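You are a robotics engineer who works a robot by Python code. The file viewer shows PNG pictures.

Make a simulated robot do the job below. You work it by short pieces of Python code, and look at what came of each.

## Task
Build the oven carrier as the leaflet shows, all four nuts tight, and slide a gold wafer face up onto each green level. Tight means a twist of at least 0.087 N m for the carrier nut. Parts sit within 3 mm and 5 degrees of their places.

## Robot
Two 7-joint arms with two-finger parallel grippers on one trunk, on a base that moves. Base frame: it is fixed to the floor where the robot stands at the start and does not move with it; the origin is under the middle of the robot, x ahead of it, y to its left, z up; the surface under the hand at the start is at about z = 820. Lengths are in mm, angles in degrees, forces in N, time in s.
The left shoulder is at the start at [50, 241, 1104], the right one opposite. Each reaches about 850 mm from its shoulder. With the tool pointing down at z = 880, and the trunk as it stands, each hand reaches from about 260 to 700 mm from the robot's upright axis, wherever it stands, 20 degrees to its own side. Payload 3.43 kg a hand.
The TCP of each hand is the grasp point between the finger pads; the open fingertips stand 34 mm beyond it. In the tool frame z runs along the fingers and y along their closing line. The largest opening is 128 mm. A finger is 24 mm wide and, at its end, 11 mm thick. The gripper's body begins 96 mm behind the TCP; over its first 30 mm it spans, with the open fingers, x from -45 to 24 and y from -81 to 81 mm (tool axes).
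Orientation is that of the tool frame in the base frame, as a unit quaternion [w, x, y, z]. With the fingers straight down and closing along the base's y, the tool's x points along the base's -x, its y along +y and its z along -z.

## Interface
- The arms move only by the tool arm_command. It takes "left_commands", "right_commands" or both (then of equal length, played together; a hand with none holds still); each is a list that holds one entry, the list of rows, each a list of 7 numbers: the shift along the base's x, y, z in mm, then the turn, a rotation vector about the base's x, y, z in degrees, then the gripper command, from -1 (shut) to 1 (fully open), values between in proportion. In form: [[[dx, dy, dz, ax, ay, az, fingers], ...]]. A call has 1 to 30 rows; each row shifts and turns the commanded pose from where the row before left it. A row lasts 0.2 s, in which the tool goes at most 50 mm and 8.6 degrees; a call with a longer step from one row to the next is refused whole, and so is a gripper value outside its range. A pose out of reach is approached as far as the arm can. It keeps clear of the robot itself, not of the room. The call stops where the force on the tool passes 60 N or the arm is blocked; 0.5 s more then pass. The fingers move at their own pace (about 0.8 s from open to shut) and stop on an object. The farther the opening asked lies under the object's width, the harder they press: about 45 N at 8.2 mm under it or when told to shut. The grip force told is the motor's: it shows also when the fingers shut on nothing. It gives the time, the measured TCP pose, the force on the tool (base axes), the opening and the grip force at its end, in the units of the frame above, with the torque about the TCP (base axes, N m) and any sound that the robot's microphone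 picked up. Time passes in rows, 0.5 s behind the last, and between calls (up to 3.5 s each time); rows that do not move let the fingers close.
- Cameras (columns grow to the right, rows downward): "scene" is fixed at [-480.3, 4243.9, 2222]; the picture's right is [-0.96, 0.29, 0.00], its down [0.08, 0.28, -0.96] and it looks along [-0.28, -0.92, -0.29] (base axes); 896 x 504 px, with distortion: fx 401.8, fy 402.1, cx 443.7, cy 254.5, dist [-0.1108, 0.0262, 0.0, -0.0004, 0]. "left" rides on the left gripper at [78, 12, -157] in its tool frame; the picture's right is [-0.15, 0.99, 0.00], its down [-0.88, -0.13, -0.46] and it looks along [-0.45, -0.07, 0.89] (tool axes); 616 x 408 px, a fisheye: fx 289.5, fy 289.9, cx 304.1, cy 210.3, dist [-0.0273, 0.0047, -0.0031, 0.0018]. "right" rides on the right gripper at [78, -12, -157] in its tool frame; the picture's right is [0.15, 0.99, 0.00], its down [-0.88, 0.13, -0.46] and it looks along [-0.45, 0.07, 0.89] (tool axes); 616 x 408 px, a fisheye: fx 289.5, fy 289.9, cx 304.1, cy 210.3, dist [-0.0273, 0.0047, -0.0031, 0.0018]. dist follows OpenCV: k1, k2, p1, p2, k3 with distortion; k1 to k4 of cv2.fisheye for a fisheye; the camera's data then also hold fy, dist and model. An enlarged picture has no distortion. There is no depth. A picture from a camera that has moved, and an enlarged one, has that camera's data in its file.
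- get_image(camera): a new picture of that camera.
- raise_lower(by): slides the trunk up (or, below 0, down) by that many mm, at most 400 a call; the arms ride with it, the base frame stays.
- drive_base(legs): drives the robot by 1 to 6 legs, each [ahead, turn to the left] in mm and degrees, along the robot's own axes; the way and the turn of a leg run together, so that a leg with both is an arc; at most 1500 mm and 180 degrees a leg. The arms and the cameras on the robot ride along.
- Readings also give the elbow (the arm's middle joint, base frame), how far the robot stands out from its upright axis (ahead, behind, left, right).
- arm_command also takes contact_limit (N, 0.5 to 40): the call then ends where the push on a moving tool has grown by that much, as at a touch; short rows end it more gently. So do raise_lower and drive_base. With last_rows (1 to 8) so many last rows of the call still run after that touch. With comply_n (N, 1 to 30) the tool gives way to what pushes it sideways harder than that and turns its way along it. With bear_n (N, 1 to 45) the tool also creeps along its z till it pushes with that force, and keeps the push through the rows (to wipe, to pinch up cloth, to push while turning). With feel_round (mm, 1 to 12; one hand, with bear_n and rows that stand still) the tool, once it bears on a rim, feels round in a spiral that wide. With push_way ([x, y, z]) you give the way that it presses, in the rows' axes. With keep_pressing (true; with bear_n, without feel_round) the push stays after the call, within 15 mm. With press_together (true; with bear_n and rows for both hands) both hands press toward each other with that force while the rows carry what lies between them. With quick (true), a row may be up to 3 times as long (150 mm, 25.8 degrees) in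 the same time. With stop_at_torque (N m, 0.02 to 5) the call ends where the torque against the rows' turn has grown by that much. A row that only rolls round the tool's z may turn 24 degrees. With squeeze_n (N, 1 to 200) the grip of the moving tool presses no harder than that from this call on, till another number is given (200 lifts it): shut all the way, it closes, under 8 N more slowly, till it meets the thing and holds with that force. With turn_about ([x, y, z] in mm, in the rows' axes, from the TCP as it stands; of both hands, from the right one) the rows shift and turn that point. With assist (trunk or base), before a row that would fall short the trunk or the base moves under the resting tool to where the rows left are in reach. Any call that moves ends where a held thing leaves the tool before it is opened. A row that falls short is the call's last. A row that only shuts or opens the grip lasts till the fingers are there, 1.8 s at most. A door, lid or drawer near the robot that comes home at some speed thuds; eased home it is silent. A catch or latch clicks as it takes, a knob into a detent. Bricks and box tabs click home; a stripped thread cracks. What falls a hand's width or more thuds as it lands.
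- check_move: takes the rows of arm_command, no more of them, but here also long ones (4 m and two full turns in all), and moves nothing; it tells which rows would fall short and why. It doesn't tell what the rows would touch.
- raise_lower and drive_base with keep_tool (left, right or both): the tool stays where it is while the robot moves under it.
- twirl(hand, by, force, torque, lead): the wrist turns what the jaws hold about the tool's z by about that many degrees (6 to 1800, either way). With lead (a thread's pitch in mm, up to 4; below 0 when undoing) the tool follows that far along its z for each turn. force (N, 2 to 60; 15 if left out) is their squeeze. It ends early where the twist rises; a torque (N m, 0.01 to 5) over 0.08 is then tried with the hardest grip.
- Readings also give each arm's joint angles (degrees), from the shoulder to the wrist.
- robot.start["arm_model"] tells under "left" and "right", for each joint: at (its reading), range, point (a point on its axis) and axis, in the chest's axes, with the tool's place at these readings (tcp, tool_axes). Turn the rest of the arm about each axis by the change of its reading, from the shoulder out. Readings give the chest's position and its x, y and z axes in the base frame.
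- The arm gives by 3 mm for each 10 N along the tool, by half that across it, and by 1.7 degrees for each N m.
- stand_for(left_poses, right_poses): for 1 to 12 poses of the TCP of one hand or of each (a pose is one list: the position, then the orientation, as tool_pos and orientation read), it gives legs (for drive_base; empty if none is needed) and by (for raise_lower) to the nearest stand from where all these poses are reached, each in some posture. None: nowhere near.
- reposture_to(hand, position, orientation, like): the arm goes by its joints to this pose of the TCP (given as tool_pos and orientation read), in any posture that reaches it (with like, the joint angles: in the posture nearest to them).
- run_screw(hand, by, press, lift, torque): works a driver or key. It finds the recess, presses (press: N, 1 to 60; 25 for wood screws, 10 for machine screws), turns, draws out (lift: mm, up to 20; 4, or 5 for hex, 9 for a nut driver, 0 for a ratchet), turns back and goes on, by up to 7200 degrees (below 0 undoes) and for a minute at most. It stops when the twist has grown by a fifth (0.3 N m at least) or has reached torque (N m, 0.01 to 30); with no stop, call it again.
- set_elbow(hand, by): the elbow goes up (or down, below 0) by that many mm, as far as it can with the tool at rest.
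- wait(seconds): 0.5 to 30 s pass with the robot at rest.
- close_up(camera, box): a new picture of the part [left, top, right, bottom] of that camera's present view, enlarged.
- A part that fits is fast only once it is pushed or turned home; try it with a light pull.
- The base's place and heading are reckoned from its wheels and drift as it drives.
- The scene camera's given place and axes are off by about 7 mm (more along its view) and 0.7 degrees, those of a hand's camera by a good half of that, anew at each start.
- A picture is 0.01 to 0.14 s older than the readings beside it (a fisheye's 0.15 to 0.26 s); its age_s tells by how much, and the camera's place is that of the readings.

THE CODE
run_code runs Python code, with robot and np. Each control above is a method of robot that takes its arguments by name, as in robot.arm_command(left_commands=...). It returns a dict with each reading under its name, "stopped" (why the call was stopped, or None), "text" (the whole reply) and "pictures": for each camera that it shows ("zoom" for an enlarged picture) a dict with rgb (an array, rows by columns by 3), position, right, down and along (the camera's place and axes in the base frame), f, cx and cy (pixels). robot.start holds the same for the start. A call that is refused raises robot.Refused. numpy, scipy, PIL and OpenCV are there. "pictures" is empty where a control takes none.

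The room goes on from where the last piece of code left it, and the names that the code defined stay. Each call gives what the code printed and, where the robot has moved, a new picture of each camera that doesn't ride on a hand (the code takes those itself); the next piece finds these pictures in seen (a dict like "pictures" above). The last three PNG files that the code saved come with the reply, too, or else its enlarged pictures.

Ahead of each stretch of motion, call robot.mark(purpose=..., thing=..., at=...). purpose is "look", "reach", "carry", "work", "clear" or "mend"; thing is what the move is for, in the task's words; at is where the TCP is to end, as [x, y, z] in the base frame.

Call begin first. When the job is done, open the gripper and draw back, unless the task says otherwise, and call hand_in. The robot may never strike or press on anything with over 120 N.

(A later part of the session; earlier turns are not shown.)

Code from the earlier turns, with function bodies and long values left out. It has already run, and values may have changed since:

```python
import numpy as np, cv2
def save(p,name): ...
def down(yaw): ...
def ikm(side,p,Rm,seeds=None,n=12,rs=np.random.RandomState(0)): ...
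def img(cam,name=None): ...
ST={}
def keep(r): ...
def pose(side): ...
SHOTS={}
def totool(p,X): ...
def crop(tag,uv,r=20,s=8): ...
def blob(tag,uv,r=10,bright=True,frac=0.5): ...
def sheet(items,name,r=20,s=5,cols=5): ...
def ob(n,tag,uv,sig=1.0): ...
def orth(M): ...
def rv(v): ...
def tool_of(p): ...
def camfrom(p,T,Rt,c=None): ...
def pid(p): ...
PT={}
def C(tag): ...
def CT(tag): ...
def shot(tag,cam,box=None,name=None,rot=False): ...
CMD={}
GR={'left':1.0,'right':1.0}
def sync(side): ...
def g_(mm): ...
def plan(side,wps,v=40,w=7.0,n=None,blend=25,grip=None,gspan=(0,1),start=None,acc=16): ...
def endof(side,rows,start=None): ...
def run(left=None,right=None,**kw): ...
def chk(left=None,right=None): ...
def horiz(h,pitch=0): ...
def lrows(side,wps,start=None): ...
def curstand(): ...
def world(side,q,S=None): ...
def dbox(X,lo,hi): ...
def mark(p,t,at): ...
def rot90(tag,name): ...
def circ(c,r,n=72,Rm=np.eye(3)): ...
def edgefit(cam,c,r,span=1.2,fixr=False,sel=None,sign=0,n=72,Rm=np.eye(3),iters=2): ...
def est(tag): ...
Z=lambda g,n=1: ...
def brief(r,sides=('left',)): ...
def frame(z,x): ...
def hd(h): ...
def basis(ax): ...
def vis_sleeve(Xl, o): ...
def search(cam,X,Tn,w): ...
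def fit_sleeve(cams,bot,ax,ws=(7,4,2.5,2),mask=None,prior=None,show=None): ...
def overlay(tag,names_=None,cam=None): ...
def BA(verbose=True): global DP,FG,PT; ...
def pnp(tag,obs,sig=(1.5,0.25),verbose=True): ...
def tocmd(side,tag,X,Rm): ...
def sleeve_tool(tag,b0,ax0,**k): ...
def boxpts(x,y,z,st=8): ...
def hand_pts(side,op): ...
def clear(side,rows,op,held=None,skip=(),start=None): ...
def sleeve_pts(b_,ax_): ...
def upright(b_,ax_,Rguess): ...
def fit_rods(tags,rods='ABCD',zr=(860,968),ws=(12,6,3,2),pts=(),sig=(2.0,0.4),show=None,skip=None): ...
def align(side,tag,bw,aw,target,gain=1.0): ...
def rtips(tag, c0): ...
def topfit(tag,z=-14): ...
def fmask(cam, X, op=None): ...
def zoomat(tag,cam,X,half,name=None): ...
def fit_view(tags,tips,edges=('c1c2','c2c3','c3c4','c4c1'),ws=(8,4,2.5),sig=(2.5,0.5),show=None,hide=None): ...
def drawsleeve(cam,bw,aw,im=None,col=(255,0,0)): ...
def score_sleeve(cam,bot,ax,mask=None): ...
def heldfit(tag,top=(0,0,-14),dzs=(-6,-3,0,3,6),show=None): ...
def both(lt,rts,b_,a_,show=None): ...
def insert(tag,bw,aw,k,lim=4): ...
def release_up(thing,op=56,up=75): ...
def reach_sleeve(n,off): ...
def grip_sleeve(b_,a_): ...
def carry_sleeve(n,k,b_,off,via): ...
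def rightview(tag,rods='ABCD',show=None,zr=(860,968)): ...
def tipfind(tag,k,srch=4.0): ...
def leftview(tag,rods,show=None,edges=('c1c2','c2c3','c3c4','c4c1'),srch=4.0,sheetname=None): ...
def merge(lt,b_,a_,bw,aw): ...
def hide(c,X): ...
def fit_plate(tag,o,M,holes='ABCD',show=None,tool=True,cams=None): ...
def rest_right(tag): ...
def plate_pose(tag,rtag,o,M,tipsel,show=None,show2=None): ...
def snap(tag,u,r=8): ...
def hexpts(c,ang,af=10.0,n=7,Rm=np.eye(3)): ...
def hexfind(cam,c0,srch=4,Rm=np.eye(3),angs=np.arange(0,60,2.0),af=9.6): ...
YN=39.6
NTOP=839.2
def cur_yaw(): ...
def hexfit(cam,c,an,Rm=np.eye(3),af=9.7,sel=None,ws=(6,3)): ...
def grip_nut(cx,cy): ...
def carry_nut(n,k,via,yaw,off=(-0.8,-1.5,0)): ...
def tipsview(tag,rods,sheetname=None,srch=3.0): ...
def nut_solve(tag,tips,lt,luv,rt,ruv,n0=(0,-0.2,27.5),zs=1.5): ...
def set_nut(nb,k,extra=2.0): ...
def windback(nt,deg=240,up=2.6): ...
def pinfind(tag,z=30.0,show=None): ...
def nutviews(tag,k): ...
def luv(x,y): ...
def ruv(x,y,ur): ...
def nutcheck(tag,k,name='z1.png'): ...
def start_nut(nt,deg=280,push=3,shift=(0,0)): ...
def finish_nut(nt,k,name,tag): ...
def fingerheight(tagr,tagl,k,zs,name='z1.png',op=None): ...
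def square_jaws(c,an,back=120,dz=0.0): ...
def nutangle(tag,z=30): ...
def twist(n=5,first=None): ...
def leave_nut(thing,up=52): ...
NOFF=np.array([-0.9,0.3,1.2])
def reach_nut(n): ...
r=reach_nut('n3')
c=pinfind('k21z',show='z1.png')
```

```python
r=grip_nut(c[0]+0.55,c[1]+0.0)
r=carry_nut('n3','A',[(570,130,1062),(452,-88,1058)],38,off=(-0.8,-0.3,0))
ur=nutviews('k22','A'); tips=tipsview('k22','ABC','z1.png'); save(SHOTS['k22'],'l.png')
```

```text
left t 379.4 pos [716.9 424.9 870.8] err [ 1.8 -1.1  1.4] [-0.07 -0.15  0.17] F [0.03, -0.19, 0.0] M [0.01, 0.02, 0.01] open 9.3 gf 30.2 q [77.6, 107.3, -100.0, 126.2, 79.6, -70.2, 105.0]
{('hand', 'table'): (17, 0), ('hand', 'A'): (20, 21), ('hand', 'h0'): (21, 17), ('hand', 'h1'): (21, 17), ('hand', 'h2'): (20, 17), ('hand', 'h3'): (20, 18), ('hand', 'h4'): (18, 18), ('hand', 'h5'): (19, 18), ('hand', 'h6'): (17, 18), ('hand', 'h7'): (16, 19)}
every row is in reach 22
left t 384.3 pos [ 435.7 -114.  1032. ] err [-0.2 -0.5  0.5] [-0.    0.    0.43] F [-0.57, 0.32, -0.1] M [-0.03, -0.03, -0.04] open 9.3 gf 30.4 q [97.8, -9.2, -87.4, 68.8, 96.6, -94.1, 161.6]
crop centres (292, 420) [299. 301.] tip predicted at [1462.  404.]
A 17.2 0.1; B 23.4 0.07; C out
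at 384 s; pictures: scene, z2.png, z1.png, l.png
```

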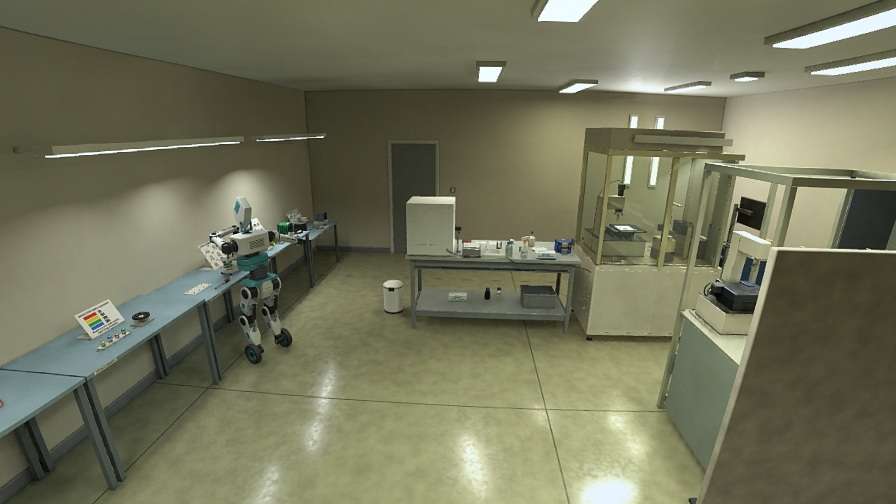

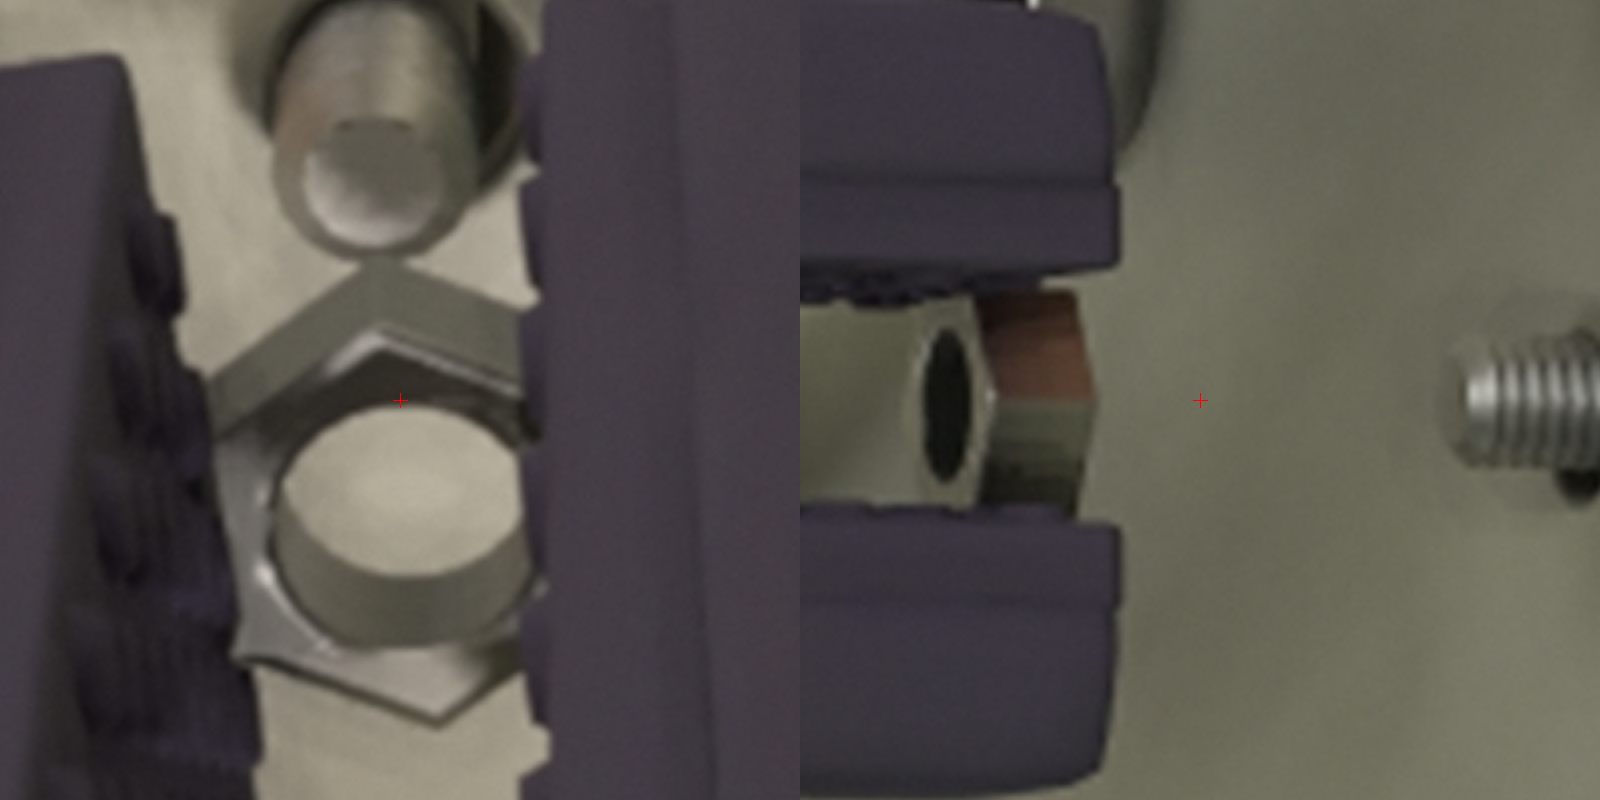

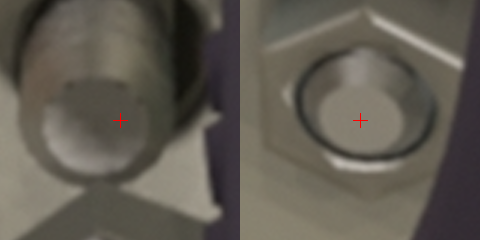

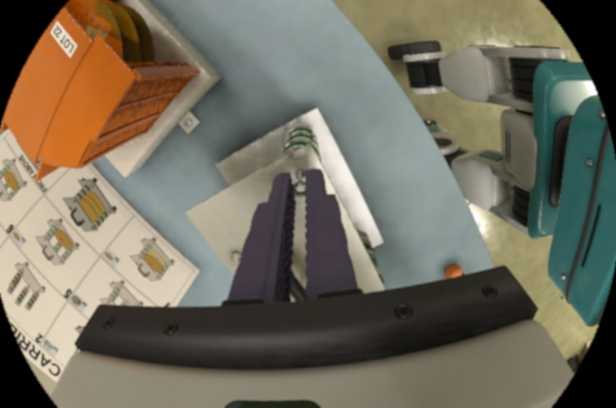

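```python
tips=[('k22z','At',luv(374,184))]+[t_ for t_ in tips if t_[1]=='Bt']
nt,nb=nut_solve('k22',tips,'k22z',luv(406,527),'k22r',ruv(949,407,ur),n0=(0,-0.2,28.8)); print('bottom - tip',nb-PT['At'])
assert np.hypot(*(nb-PT['At'])[:2])<2.5
r=set_nut(nb,'A'); img('left'); nutcheck('k23','A')
```

```text
dp [-0.21  1.19 -0.9   0.45  0.19 -0.13] res [ 0.9 -0.  -0.1 -0.  -0.6  0.1 -0.   1.7] nut in tool [-0.67 -0.13 30.52] tool axis [-0.002  0.008 -1.   ]
bottom - tip [ 0.026  1.065 18.2  ]
left t 386.8 pos [ 436.4 -114.8 1011.6] err [ 0.6 -0.2  0.3] [-0.15  0.07  0.43] F [-0.4, 0.0, -0.4] M [0.03, 0.01, -0.02] open 9.3 gf 30.7 q [95.8, -9.1, -88.5, 69.3, 95.1, -92.6, 161.8]
STOP: stopped in row 9 (left hand): the force on the tool changed by as much as was asked; the commanded pose now lies on the row's line, as far along as the tool got ["stopped in row 9 (left hand): the force on the tool changed by as much as was asked; the commanded pose now lies on the row's line, as far along as the tool got"]
at 387 s; pictures: scene, z1.png
```

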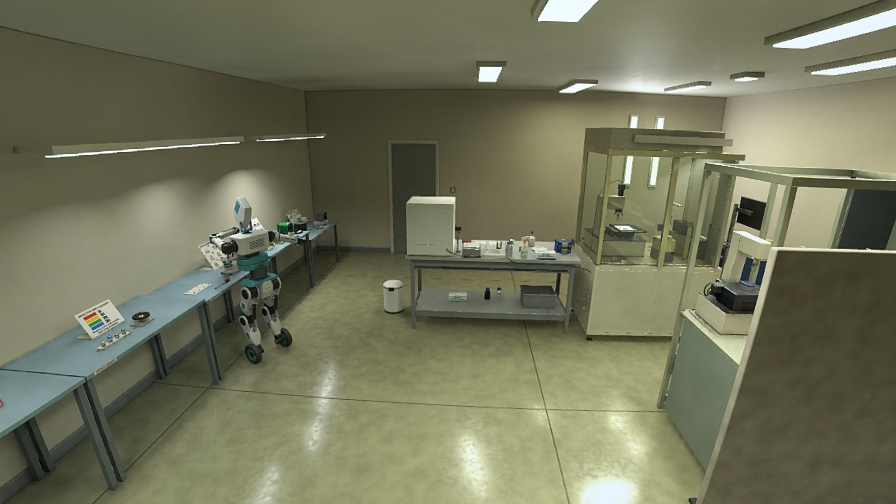

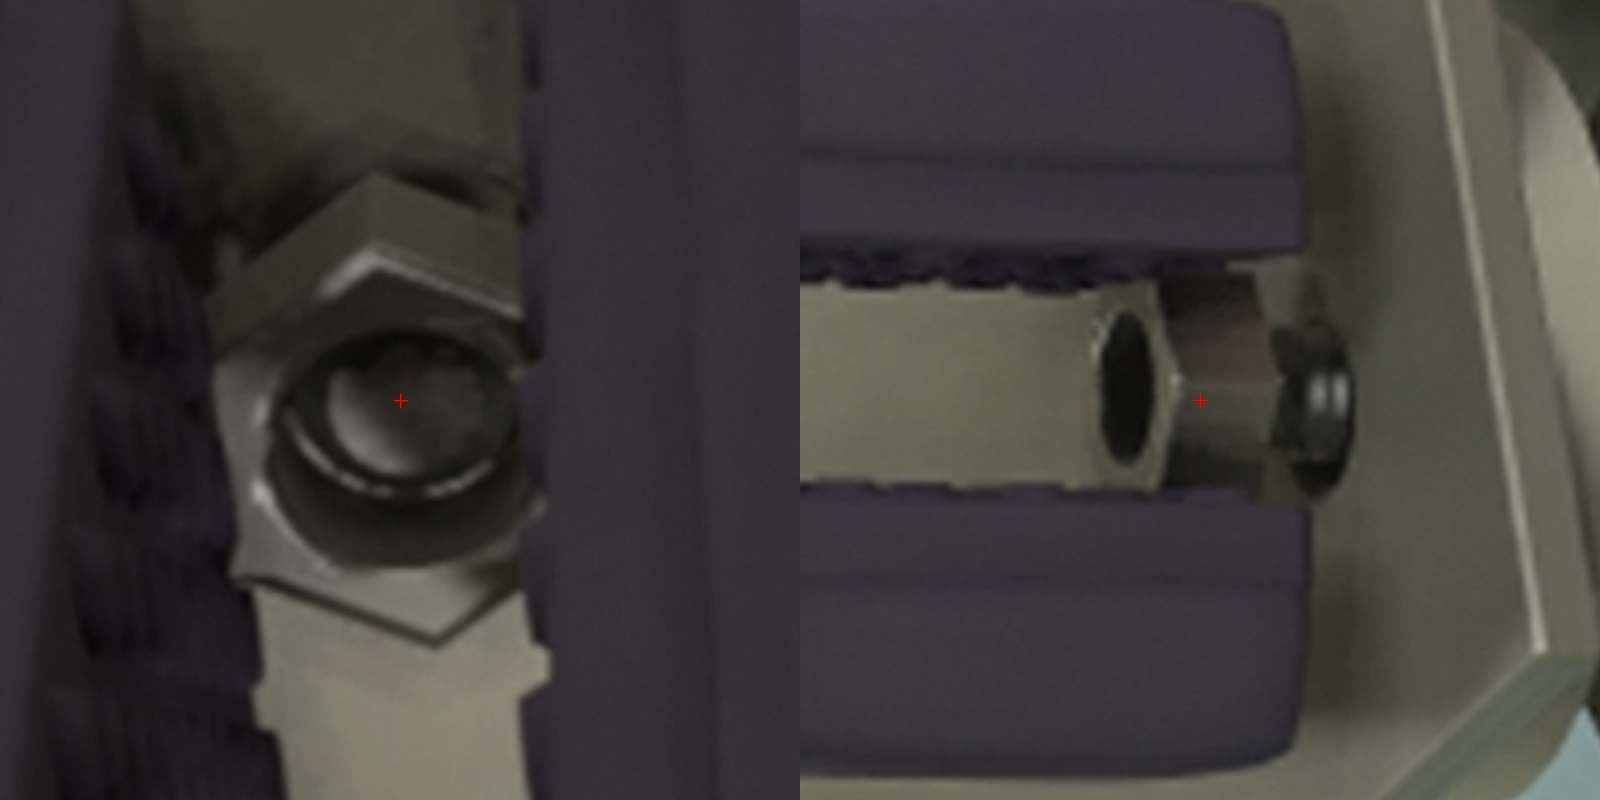

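```python
nt=np.array([-0.45,-0.13,29.9])
r=start_nut(nt,deg=300); img('left'); nutcheck('k24','A')
```

```text
left t 390.8 pos [ 437.1 -115.1 1010.6] err [ 0.7  0.1 -1.9] [-0.03 -0.08 -0.27] F [0.63, 0.15, 2.72] M [0.01, -0.05, 0.01] open 9.3 gf 30.3 q [89.8, -9.6, -80.9, 69.3, 86.5, -98.4, -138.6]
at 391 s; pictures: scene, z1.png
```

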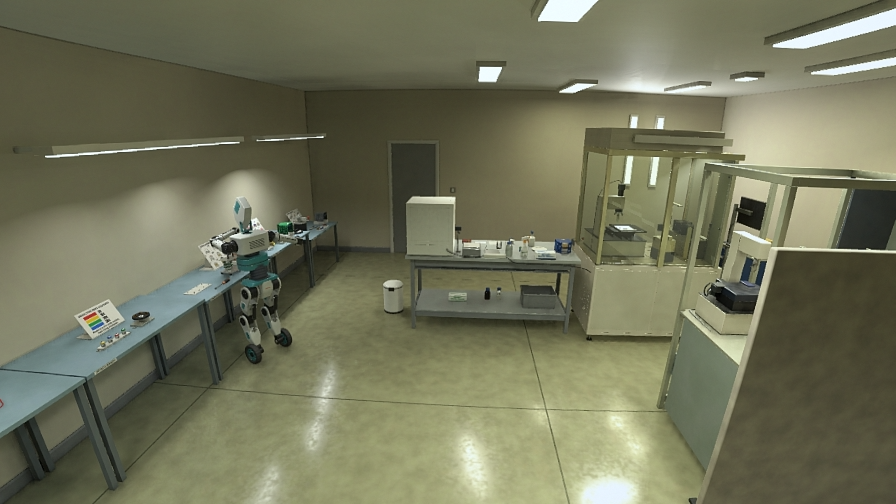

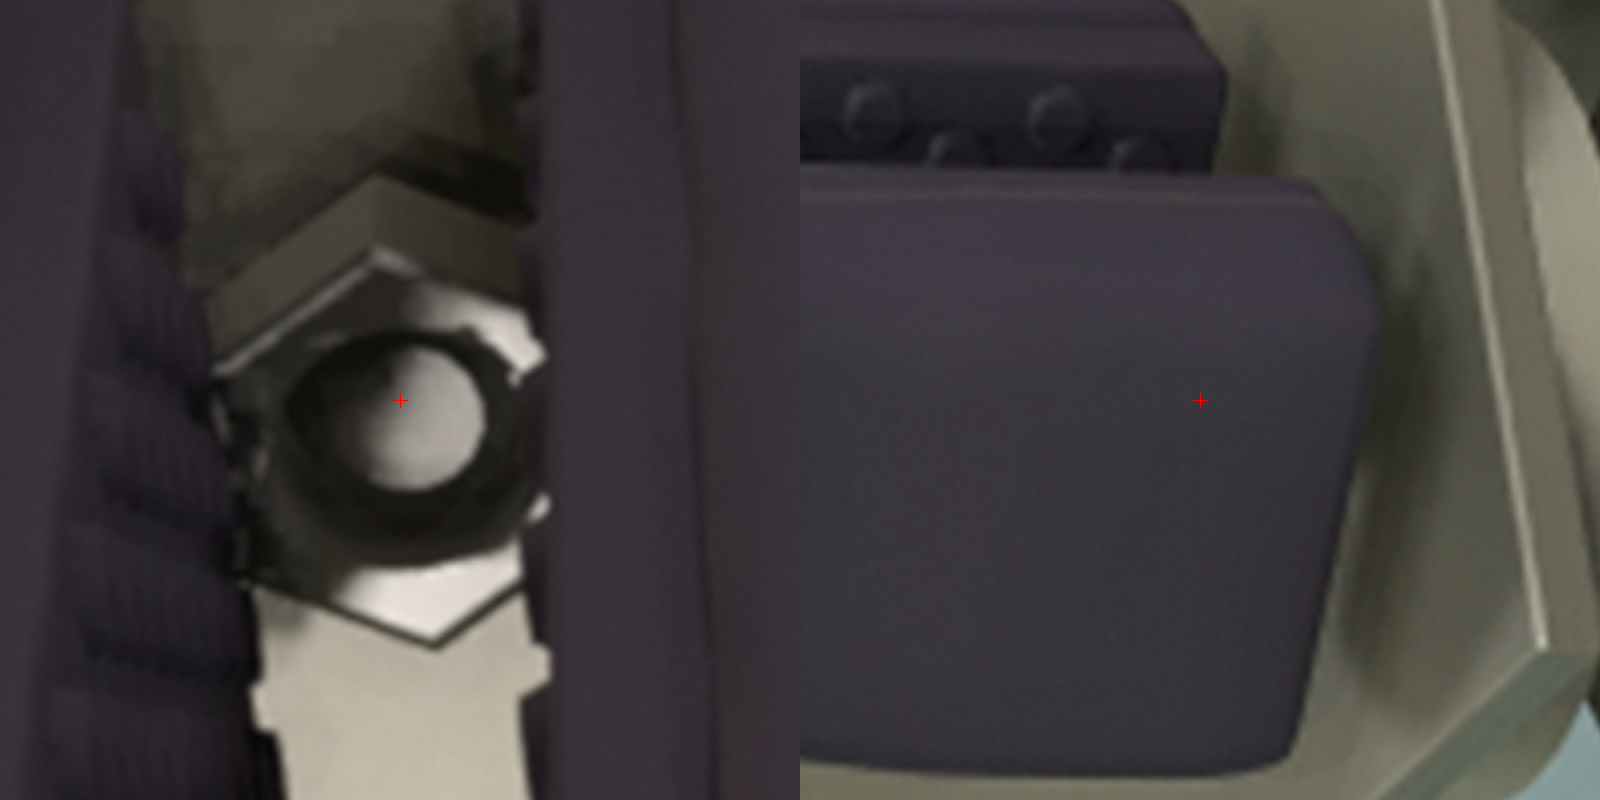

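```python
def rollrows(deg,g,vmax=24):
    s_=np.sign(deg); d=abs(deg)
    if d<=40: st=[d/3]*3
    else:
        n=int(np.ceil((d-24)/vmax)); st=[12]+[(d-24)/n]*n+[12]
    return [[0,0,0,0,0,float(s_*x),g] for x in st]
def regrip(nt,deg,d=(0,0,0)):
    g=g_(18); R0=CMD['left'][1]; rows=[[0,0,0,0,0,0,g]]
    if np.any(d): rows+=[[*map(float,d),0,0,0,g]]
    rows+=rollrows(deg,g)+[[0,0,0,0,0,0,g],[0,0,0,0,0,0,-1]]+Z(-1,2)
    return run(left=rows,turn_about=[float(x) for x in R0@np.array([nt[0],nt[1],0])],squeeze_n=200)
def stroke(nt,deg,vmax=24,tq=0.12):
    R0=CMD['left'][1]; r=run(left=rollrows(-deg,-1,vmax)+Z(-1,2),bear_n=1.5,stop_at_torque=tq,turn_about=[float(x) for x in R0@np.array([nt[0],nt[1],0])]); sync('left'); return r
mark('work','nut 3 (run down and tighten)',CMD['left'][0]-[0,0,3])
r=regrip(nt,300); img('left'); nutcheck('k25','A','z1.png')
r=stroke(nt,300); img('left'); nutcheck('k26','A','z2.png')
```

```text
left t 395.8 pos [ 436.9 -115.6 1008.6] err [-0.2 -0.7 -2.6] [0.44 0.19 0.3 ] F [-0.04, 0.04, -0.06] M [0.02, 0.03, 0.02] open 9.2 gf 44.9 q [86.3, -10.3, -77.0, 69.0, 81.9, -101.6, 161.2]
left t 399.6 pos [ 436.4 -114.7 1008.7] err [-0.7  0.2 -2.5] [ 0.09 -0.16 -0.01] F [0.77, 1.09, 2.04] M [0.04, -0.03, -0.03] open 9.2 gf 44.8 q [87.8, -9.8, -79.1, 69.6, 83.8, -99.8, -138.6]
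at 400 s; pictures: scene, z1.png, z2.png
```

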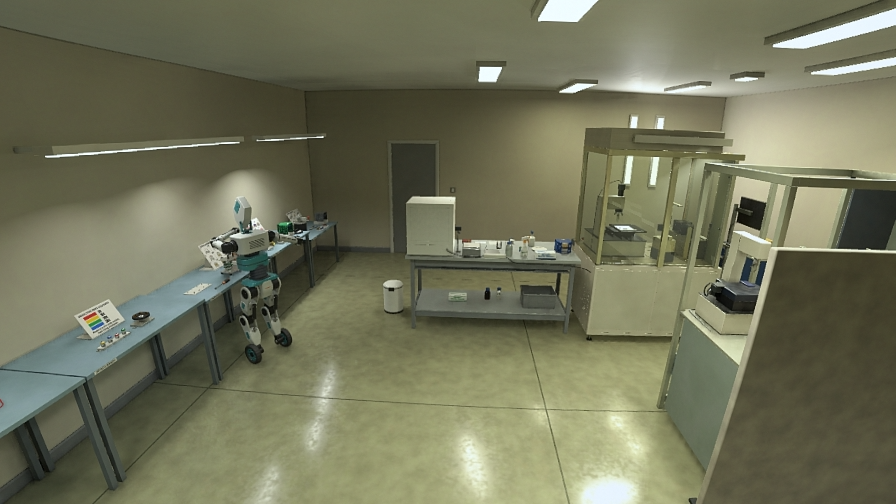

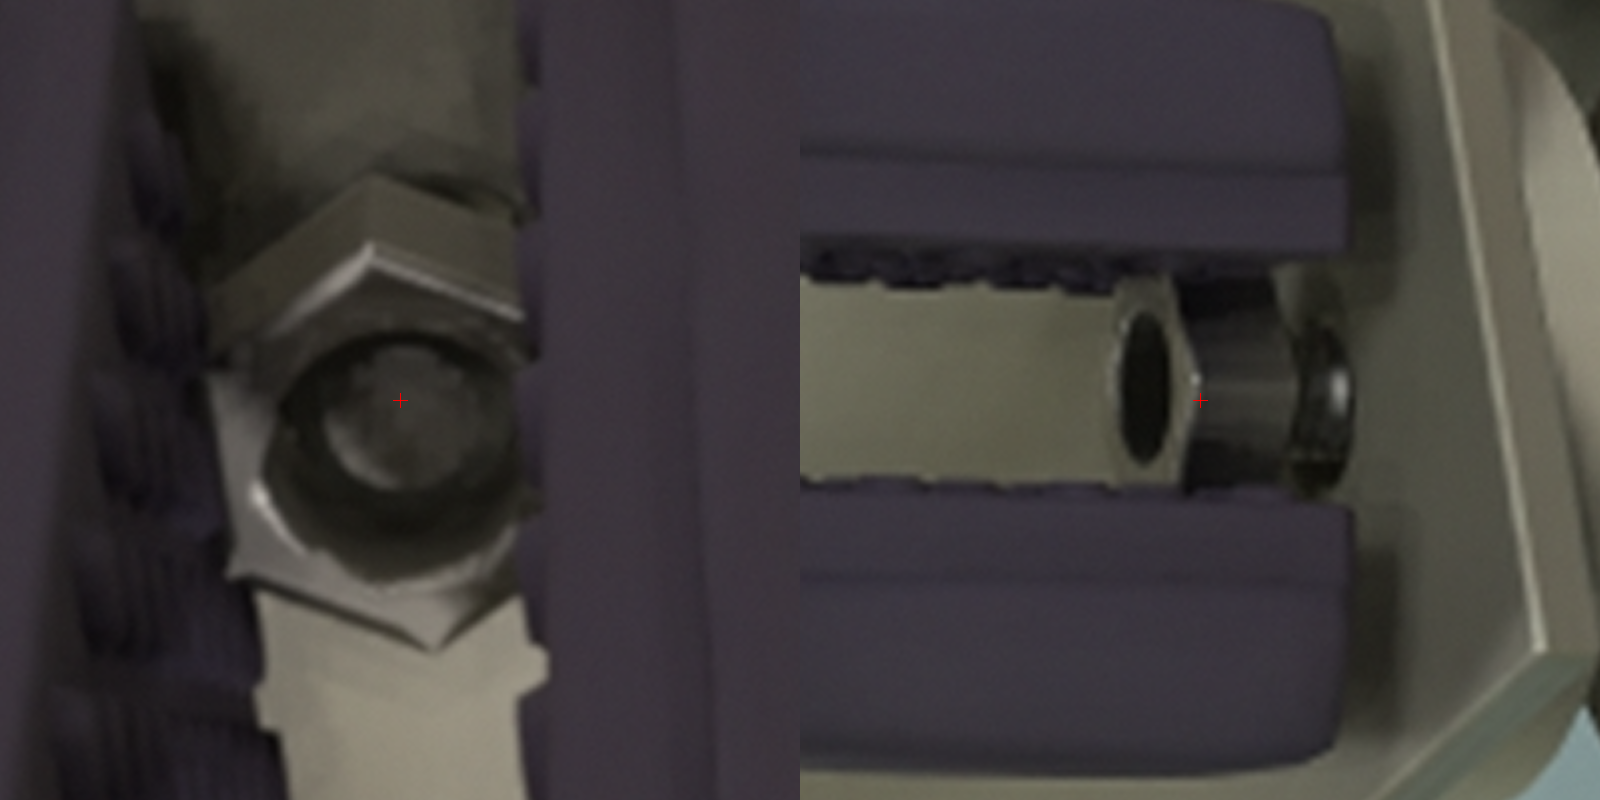

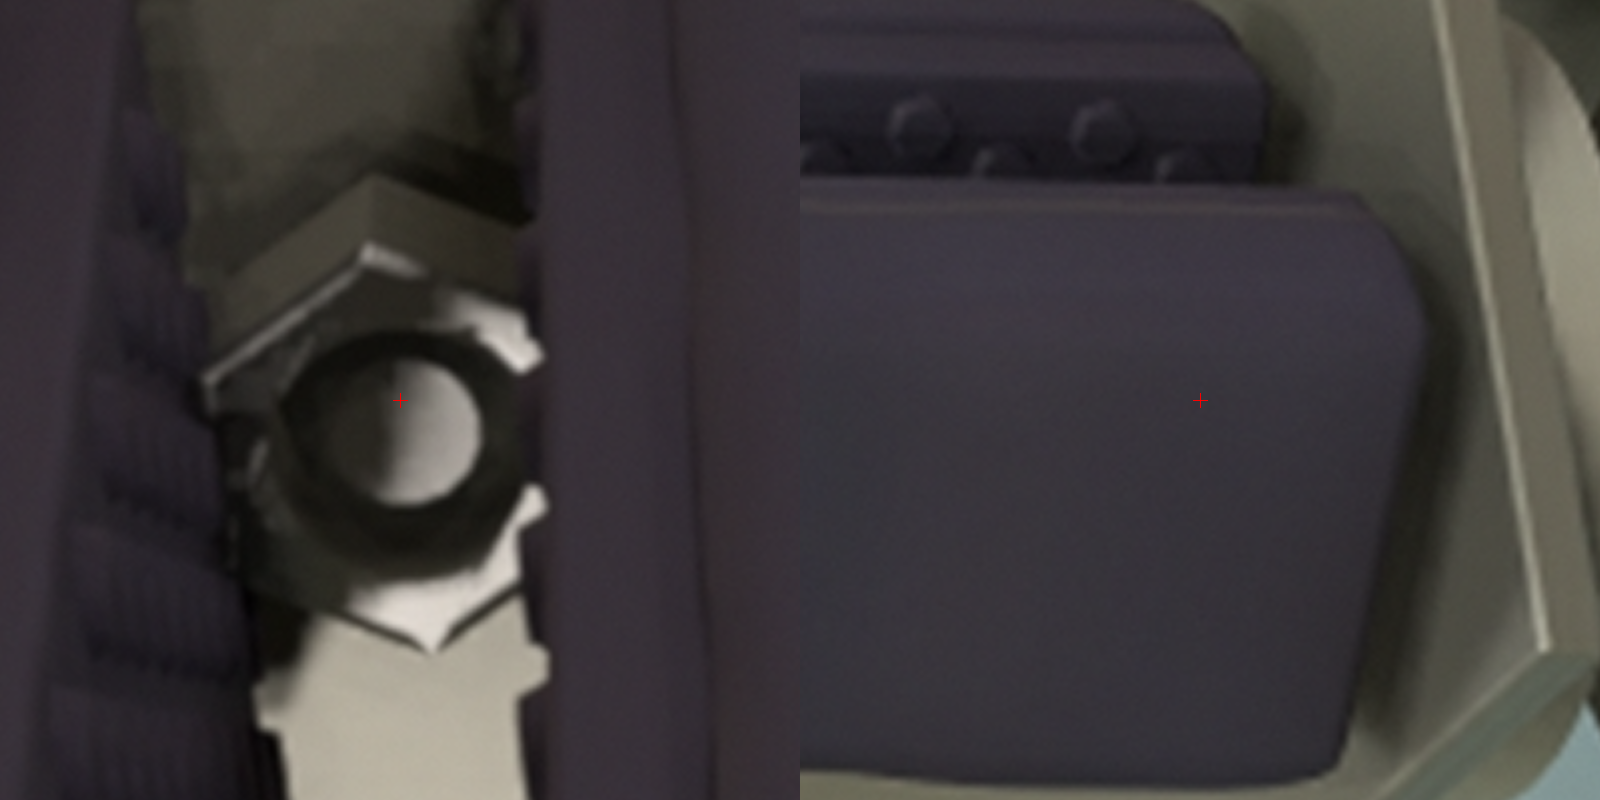

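```python
nt=np.array([-0.15,-0.15,29.9])
r=regrip(nt,300,d=(0,0,1.6)); img('left'); nutcheck('k27','A','z1.png')
r=stroke(nt,300)
if not r['stopped']:
    r=regrip(nt,300,d=(0,0,0.5)); img('left'); nutcheck('k28','A','z2.png')
```

```text
left t 404.6 pos [ 436.3 -114.7 1010.7] err [-1.3 -0.2 -0.1] [0.23 0.08 0.61] F [0.35, 0.18, -0.23] M [-0.01, -0.01, -0.01] open 8.9 gf 44.7 q [86.5, -10.3, -76.6, 69.1, 81.9, -101.9, 161.5]
left t 408.3 pos [ 436.9 -114.8 1009. ] err [-0.7 -0.3 -1.8] [-0.06  0.2   0.24] F [2.08, -0.36, 0.27] M [-0.06, -0.06, 0.02] open 8.9 gf 44.9 q [87.9, -9.9, -78.6, 69.3, 83.8, -100.2, -138.5]
left t 413.5 pos [ 436.5 -114.3 1008.7] err [-0.6  0.4 -1.5] [ 0.15  0.1  -0.06] F [0.23, 0.22, -0.32] M [0.02, 0.01, -0.01] open 8.9 gf 45.2 q [87.2, -10.3, -76.7, 69.0, 82.4, -102.0, 161.2]
at 414 s; pictures: scene, z1.png, z2.png
```

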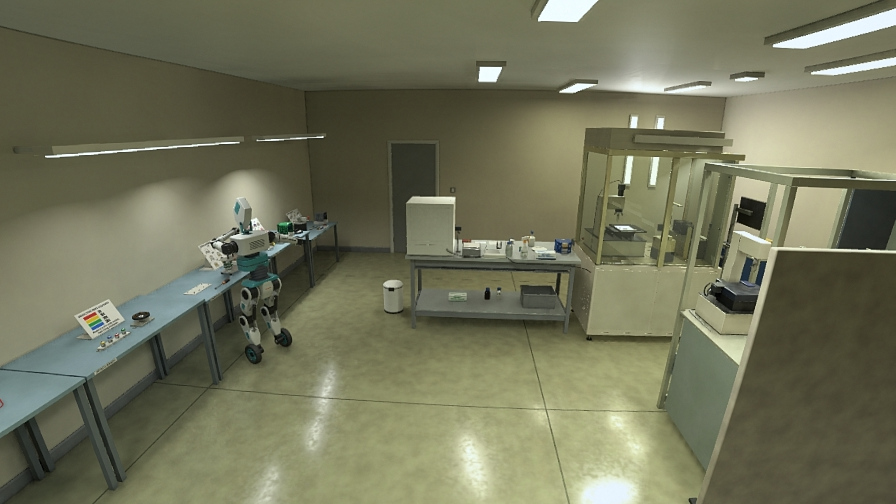

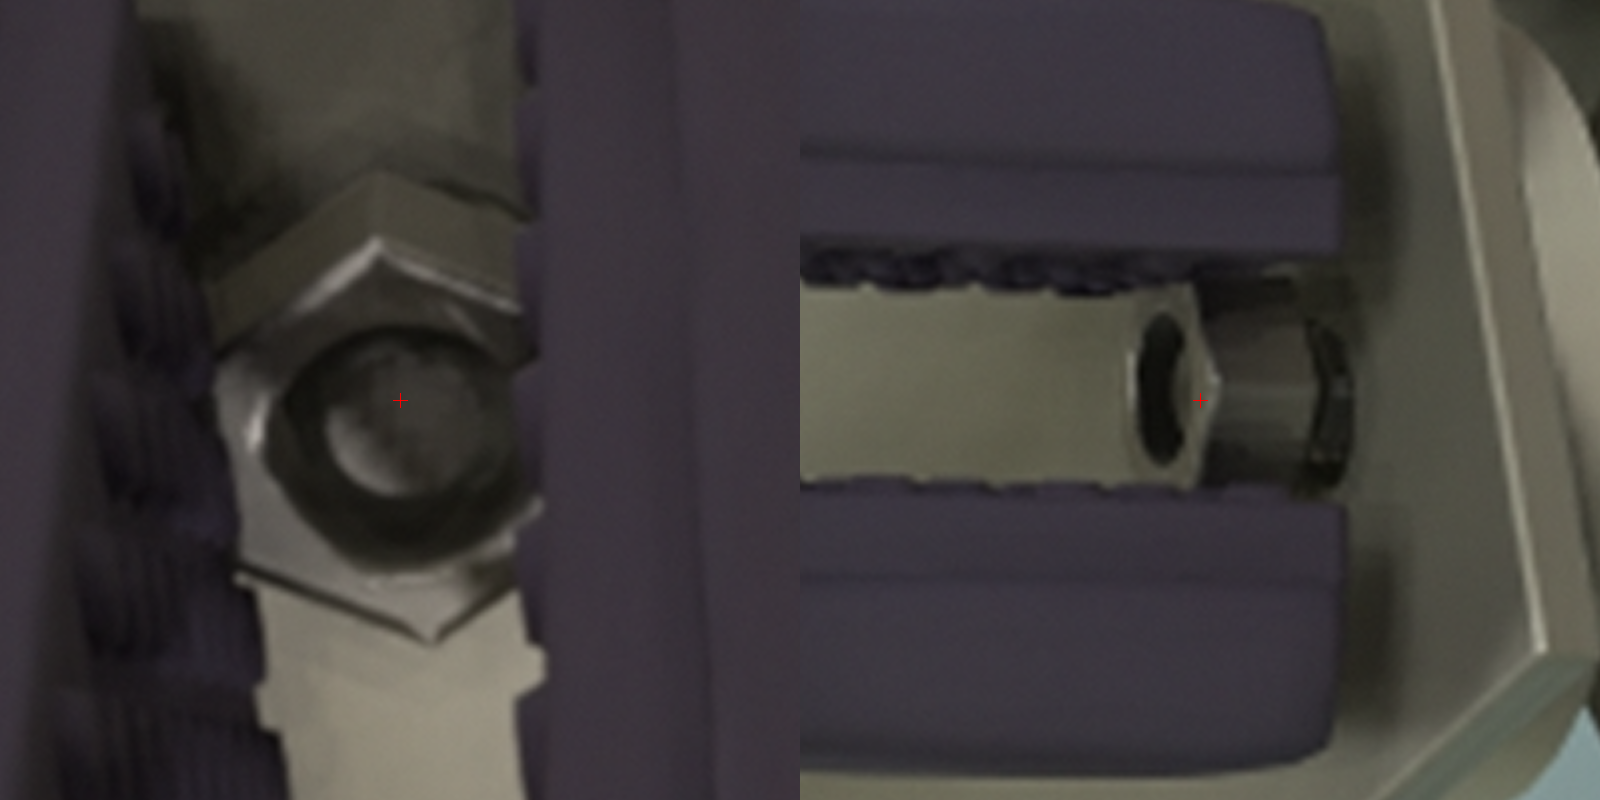

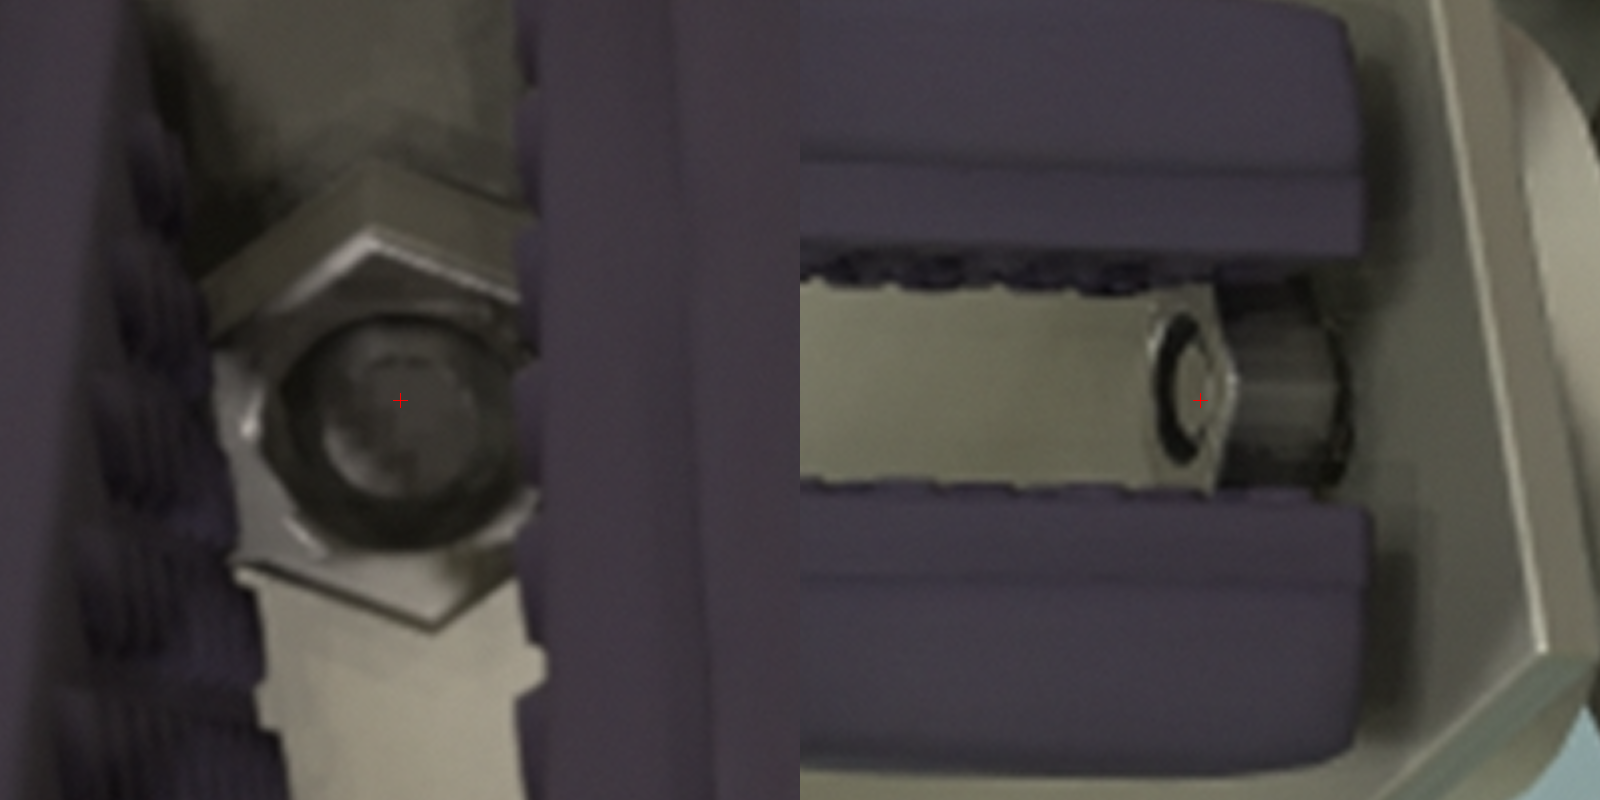

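```python
r=stroke(nt,300,vmax=20,tq=0.10)
if not r['stopped']:
    r=regrip(nt,300,d=(0,0,0.4)); img('left'); nutcheck('k29','A','z1.png')
    r=stroke(nt,270,vmax=10,tq=0.10)
m=twist(2,r); nutcheck('k30','A','z2.png')
```

```text
left t 417.3 pos [ 436.8 -114.1 1008.2] err [-0.3  0.6 -2. ] [ 0.2  -0.11 -0.21] F [0.95, 3.11, 1.28] M [0.07, -0.03, -0.02] open 8.9 gf 44.6 q [88.3, -10.2, -78.4, 68.8, 84.1, -100.8, -138.9]
left t 422.3 pos [ 436.3 -114.9 1008. ] err [-1.2 -0.4 -0.7] [0.18 0.29 0.24] F [-0.28, 0.48, 0.15] M [0.02, 0.03, -0.02] open 9.0 gf 45.3 q [86.7, -10.4, -76.8, 69.1, 82.0, -101.8, 161.3]
left t 429.1 pos [ 437.4 -114.8 1008.3] err [-0.1 -0.3 -0.4] [-0.17 -0.02  0.37] F [2.75, 1.51, 2.24] M [0.03, -0.1, 0.03] open 9.0 gf 45.0 q [87.9, -10.0, -78.4, 68.9, 83.9, -100.4, -108.7]
twist [0.03, 0.06, 0.01] mean 0.033 open 9.0
at 430 s; pictures: scene, z1.png, z2.png
```

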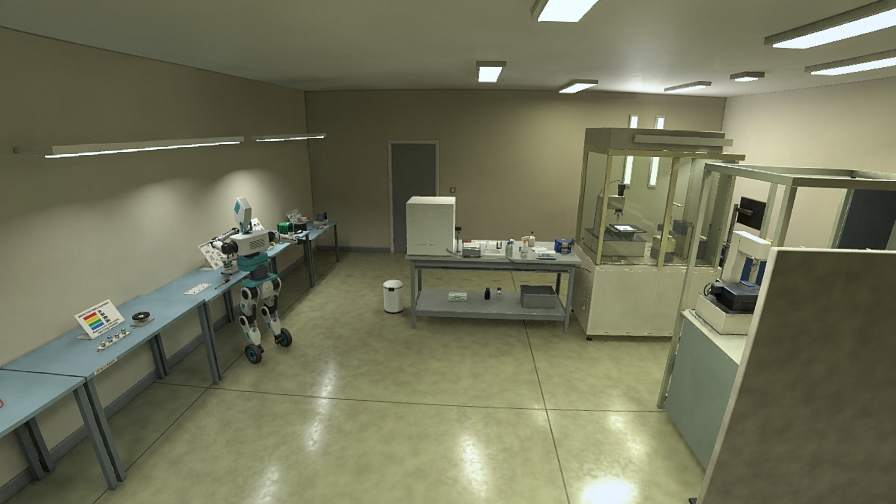

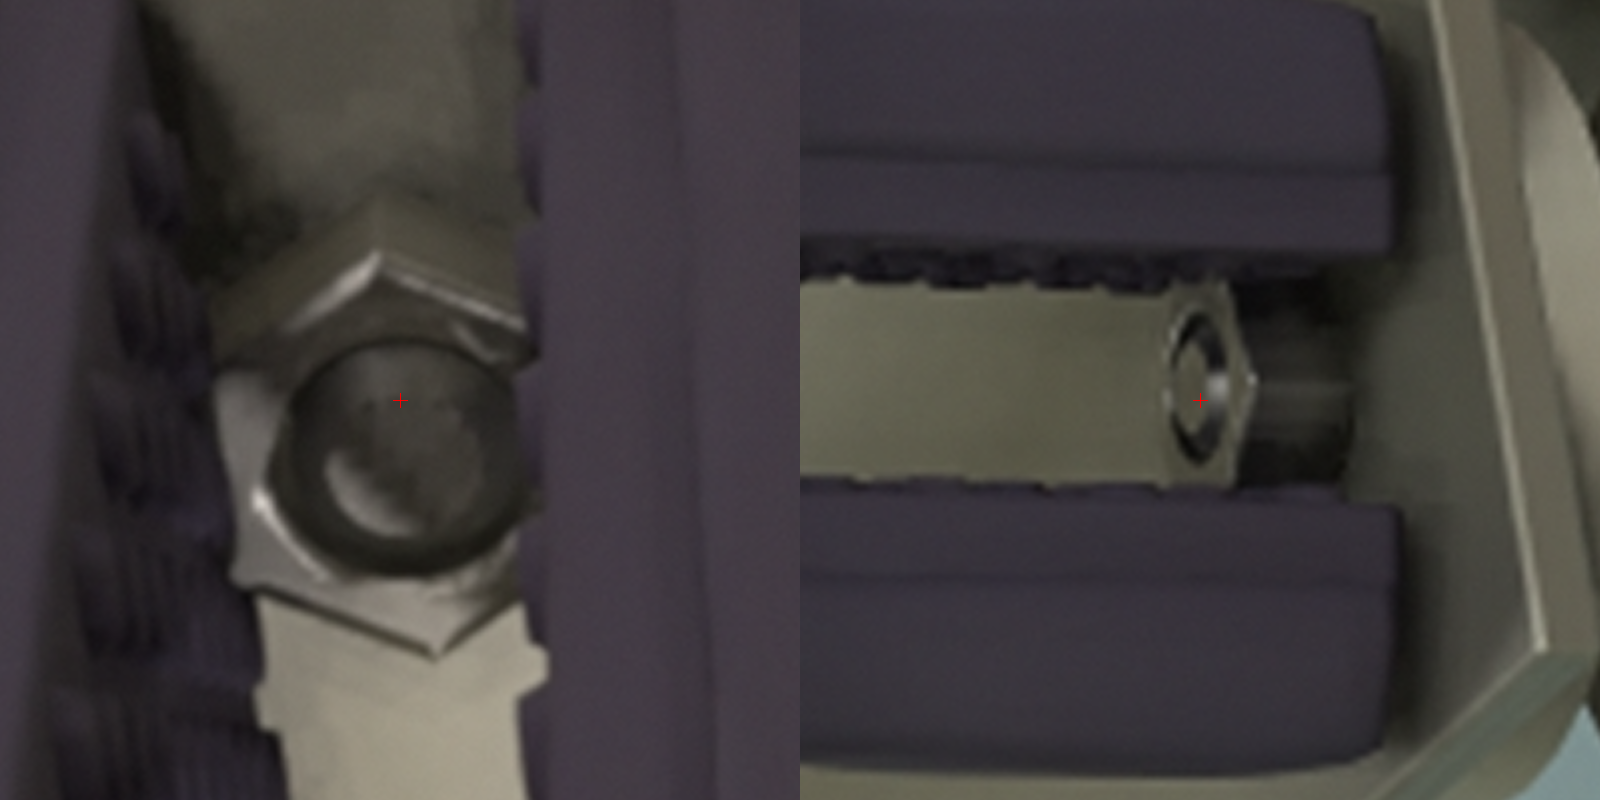

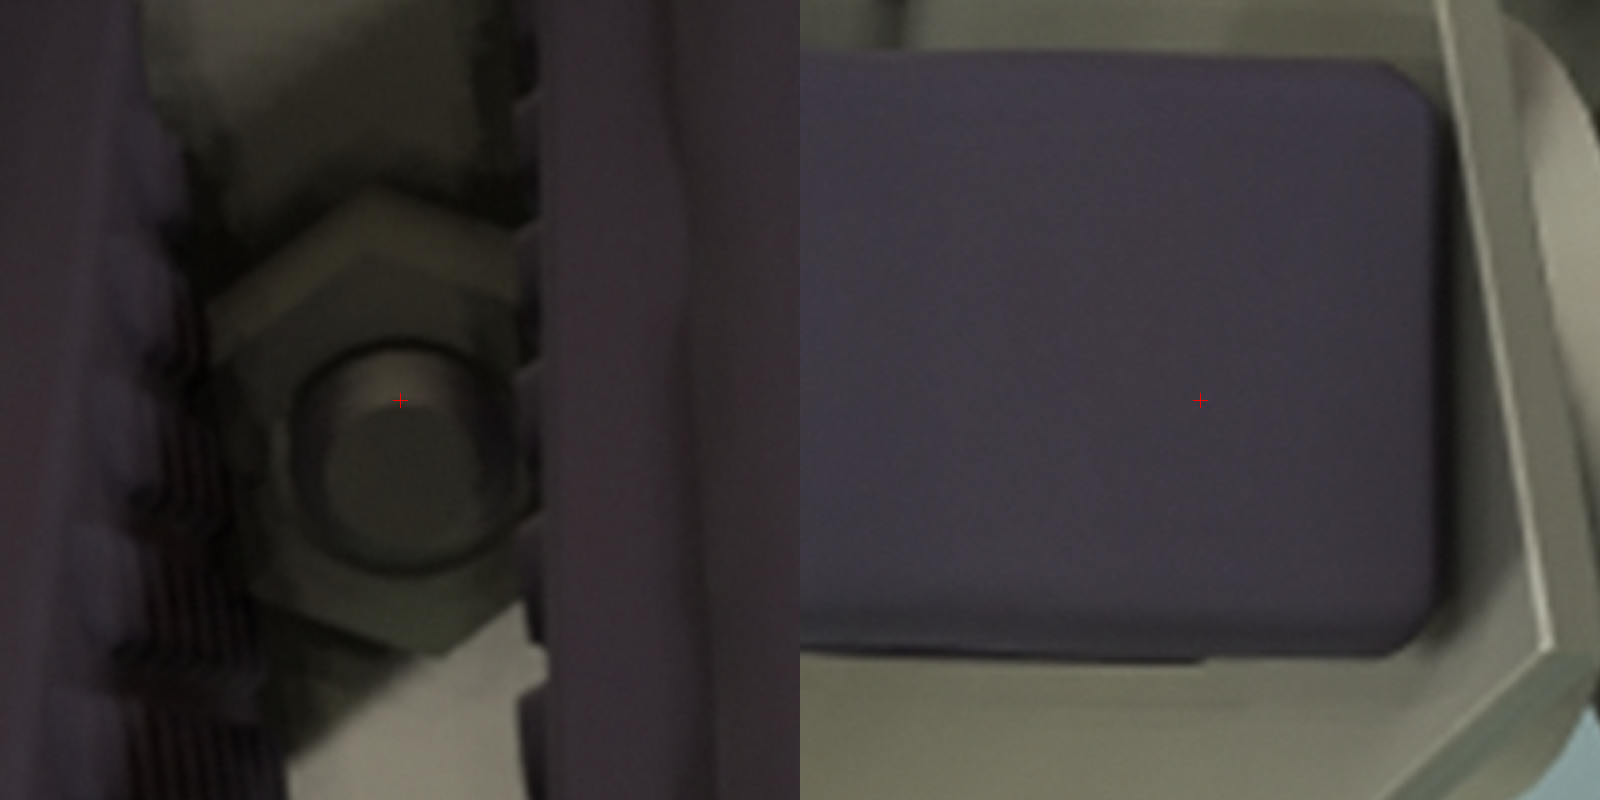

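```python
def tighten(nt,deg,step=3.0,tq=0.22,d=(0,0,0)):
    R0=CMD['left'][1]; n=int(round(deg/step)); rows=[[0,0,0,0,0,-step,-1] for i in range(n)]; rows[0][:3]=map(float,d)
    r=run(left=rows,stop_at_torque=tq,turn_about=[float(x) for x in R0@np.array([nt[0],nt[1],0])]); return twist(3,r)
m=tighten(nt,39,d=(0.3,0.15,0.6)); nutcheck('k31','A','z2.png')
```

```text
left t 433.4 pos [ 437.1 -115.7 1007.2] err [-0.8 -1.5 -1.2] [ 0.11 -0.1   0.54] F [0.8, -0.7, -0.4] M [0.06, 0.02, 0.15] open 9.1 gf 45.0 q [88.0, -10.0, -78.6, 69.0, 84.0, -100.3, -147.0]
twist [0.15, 0.14, 0.08, 0.09] mean 0.115 open 9.1
at 435 s; pictures: scene, z2.png
```

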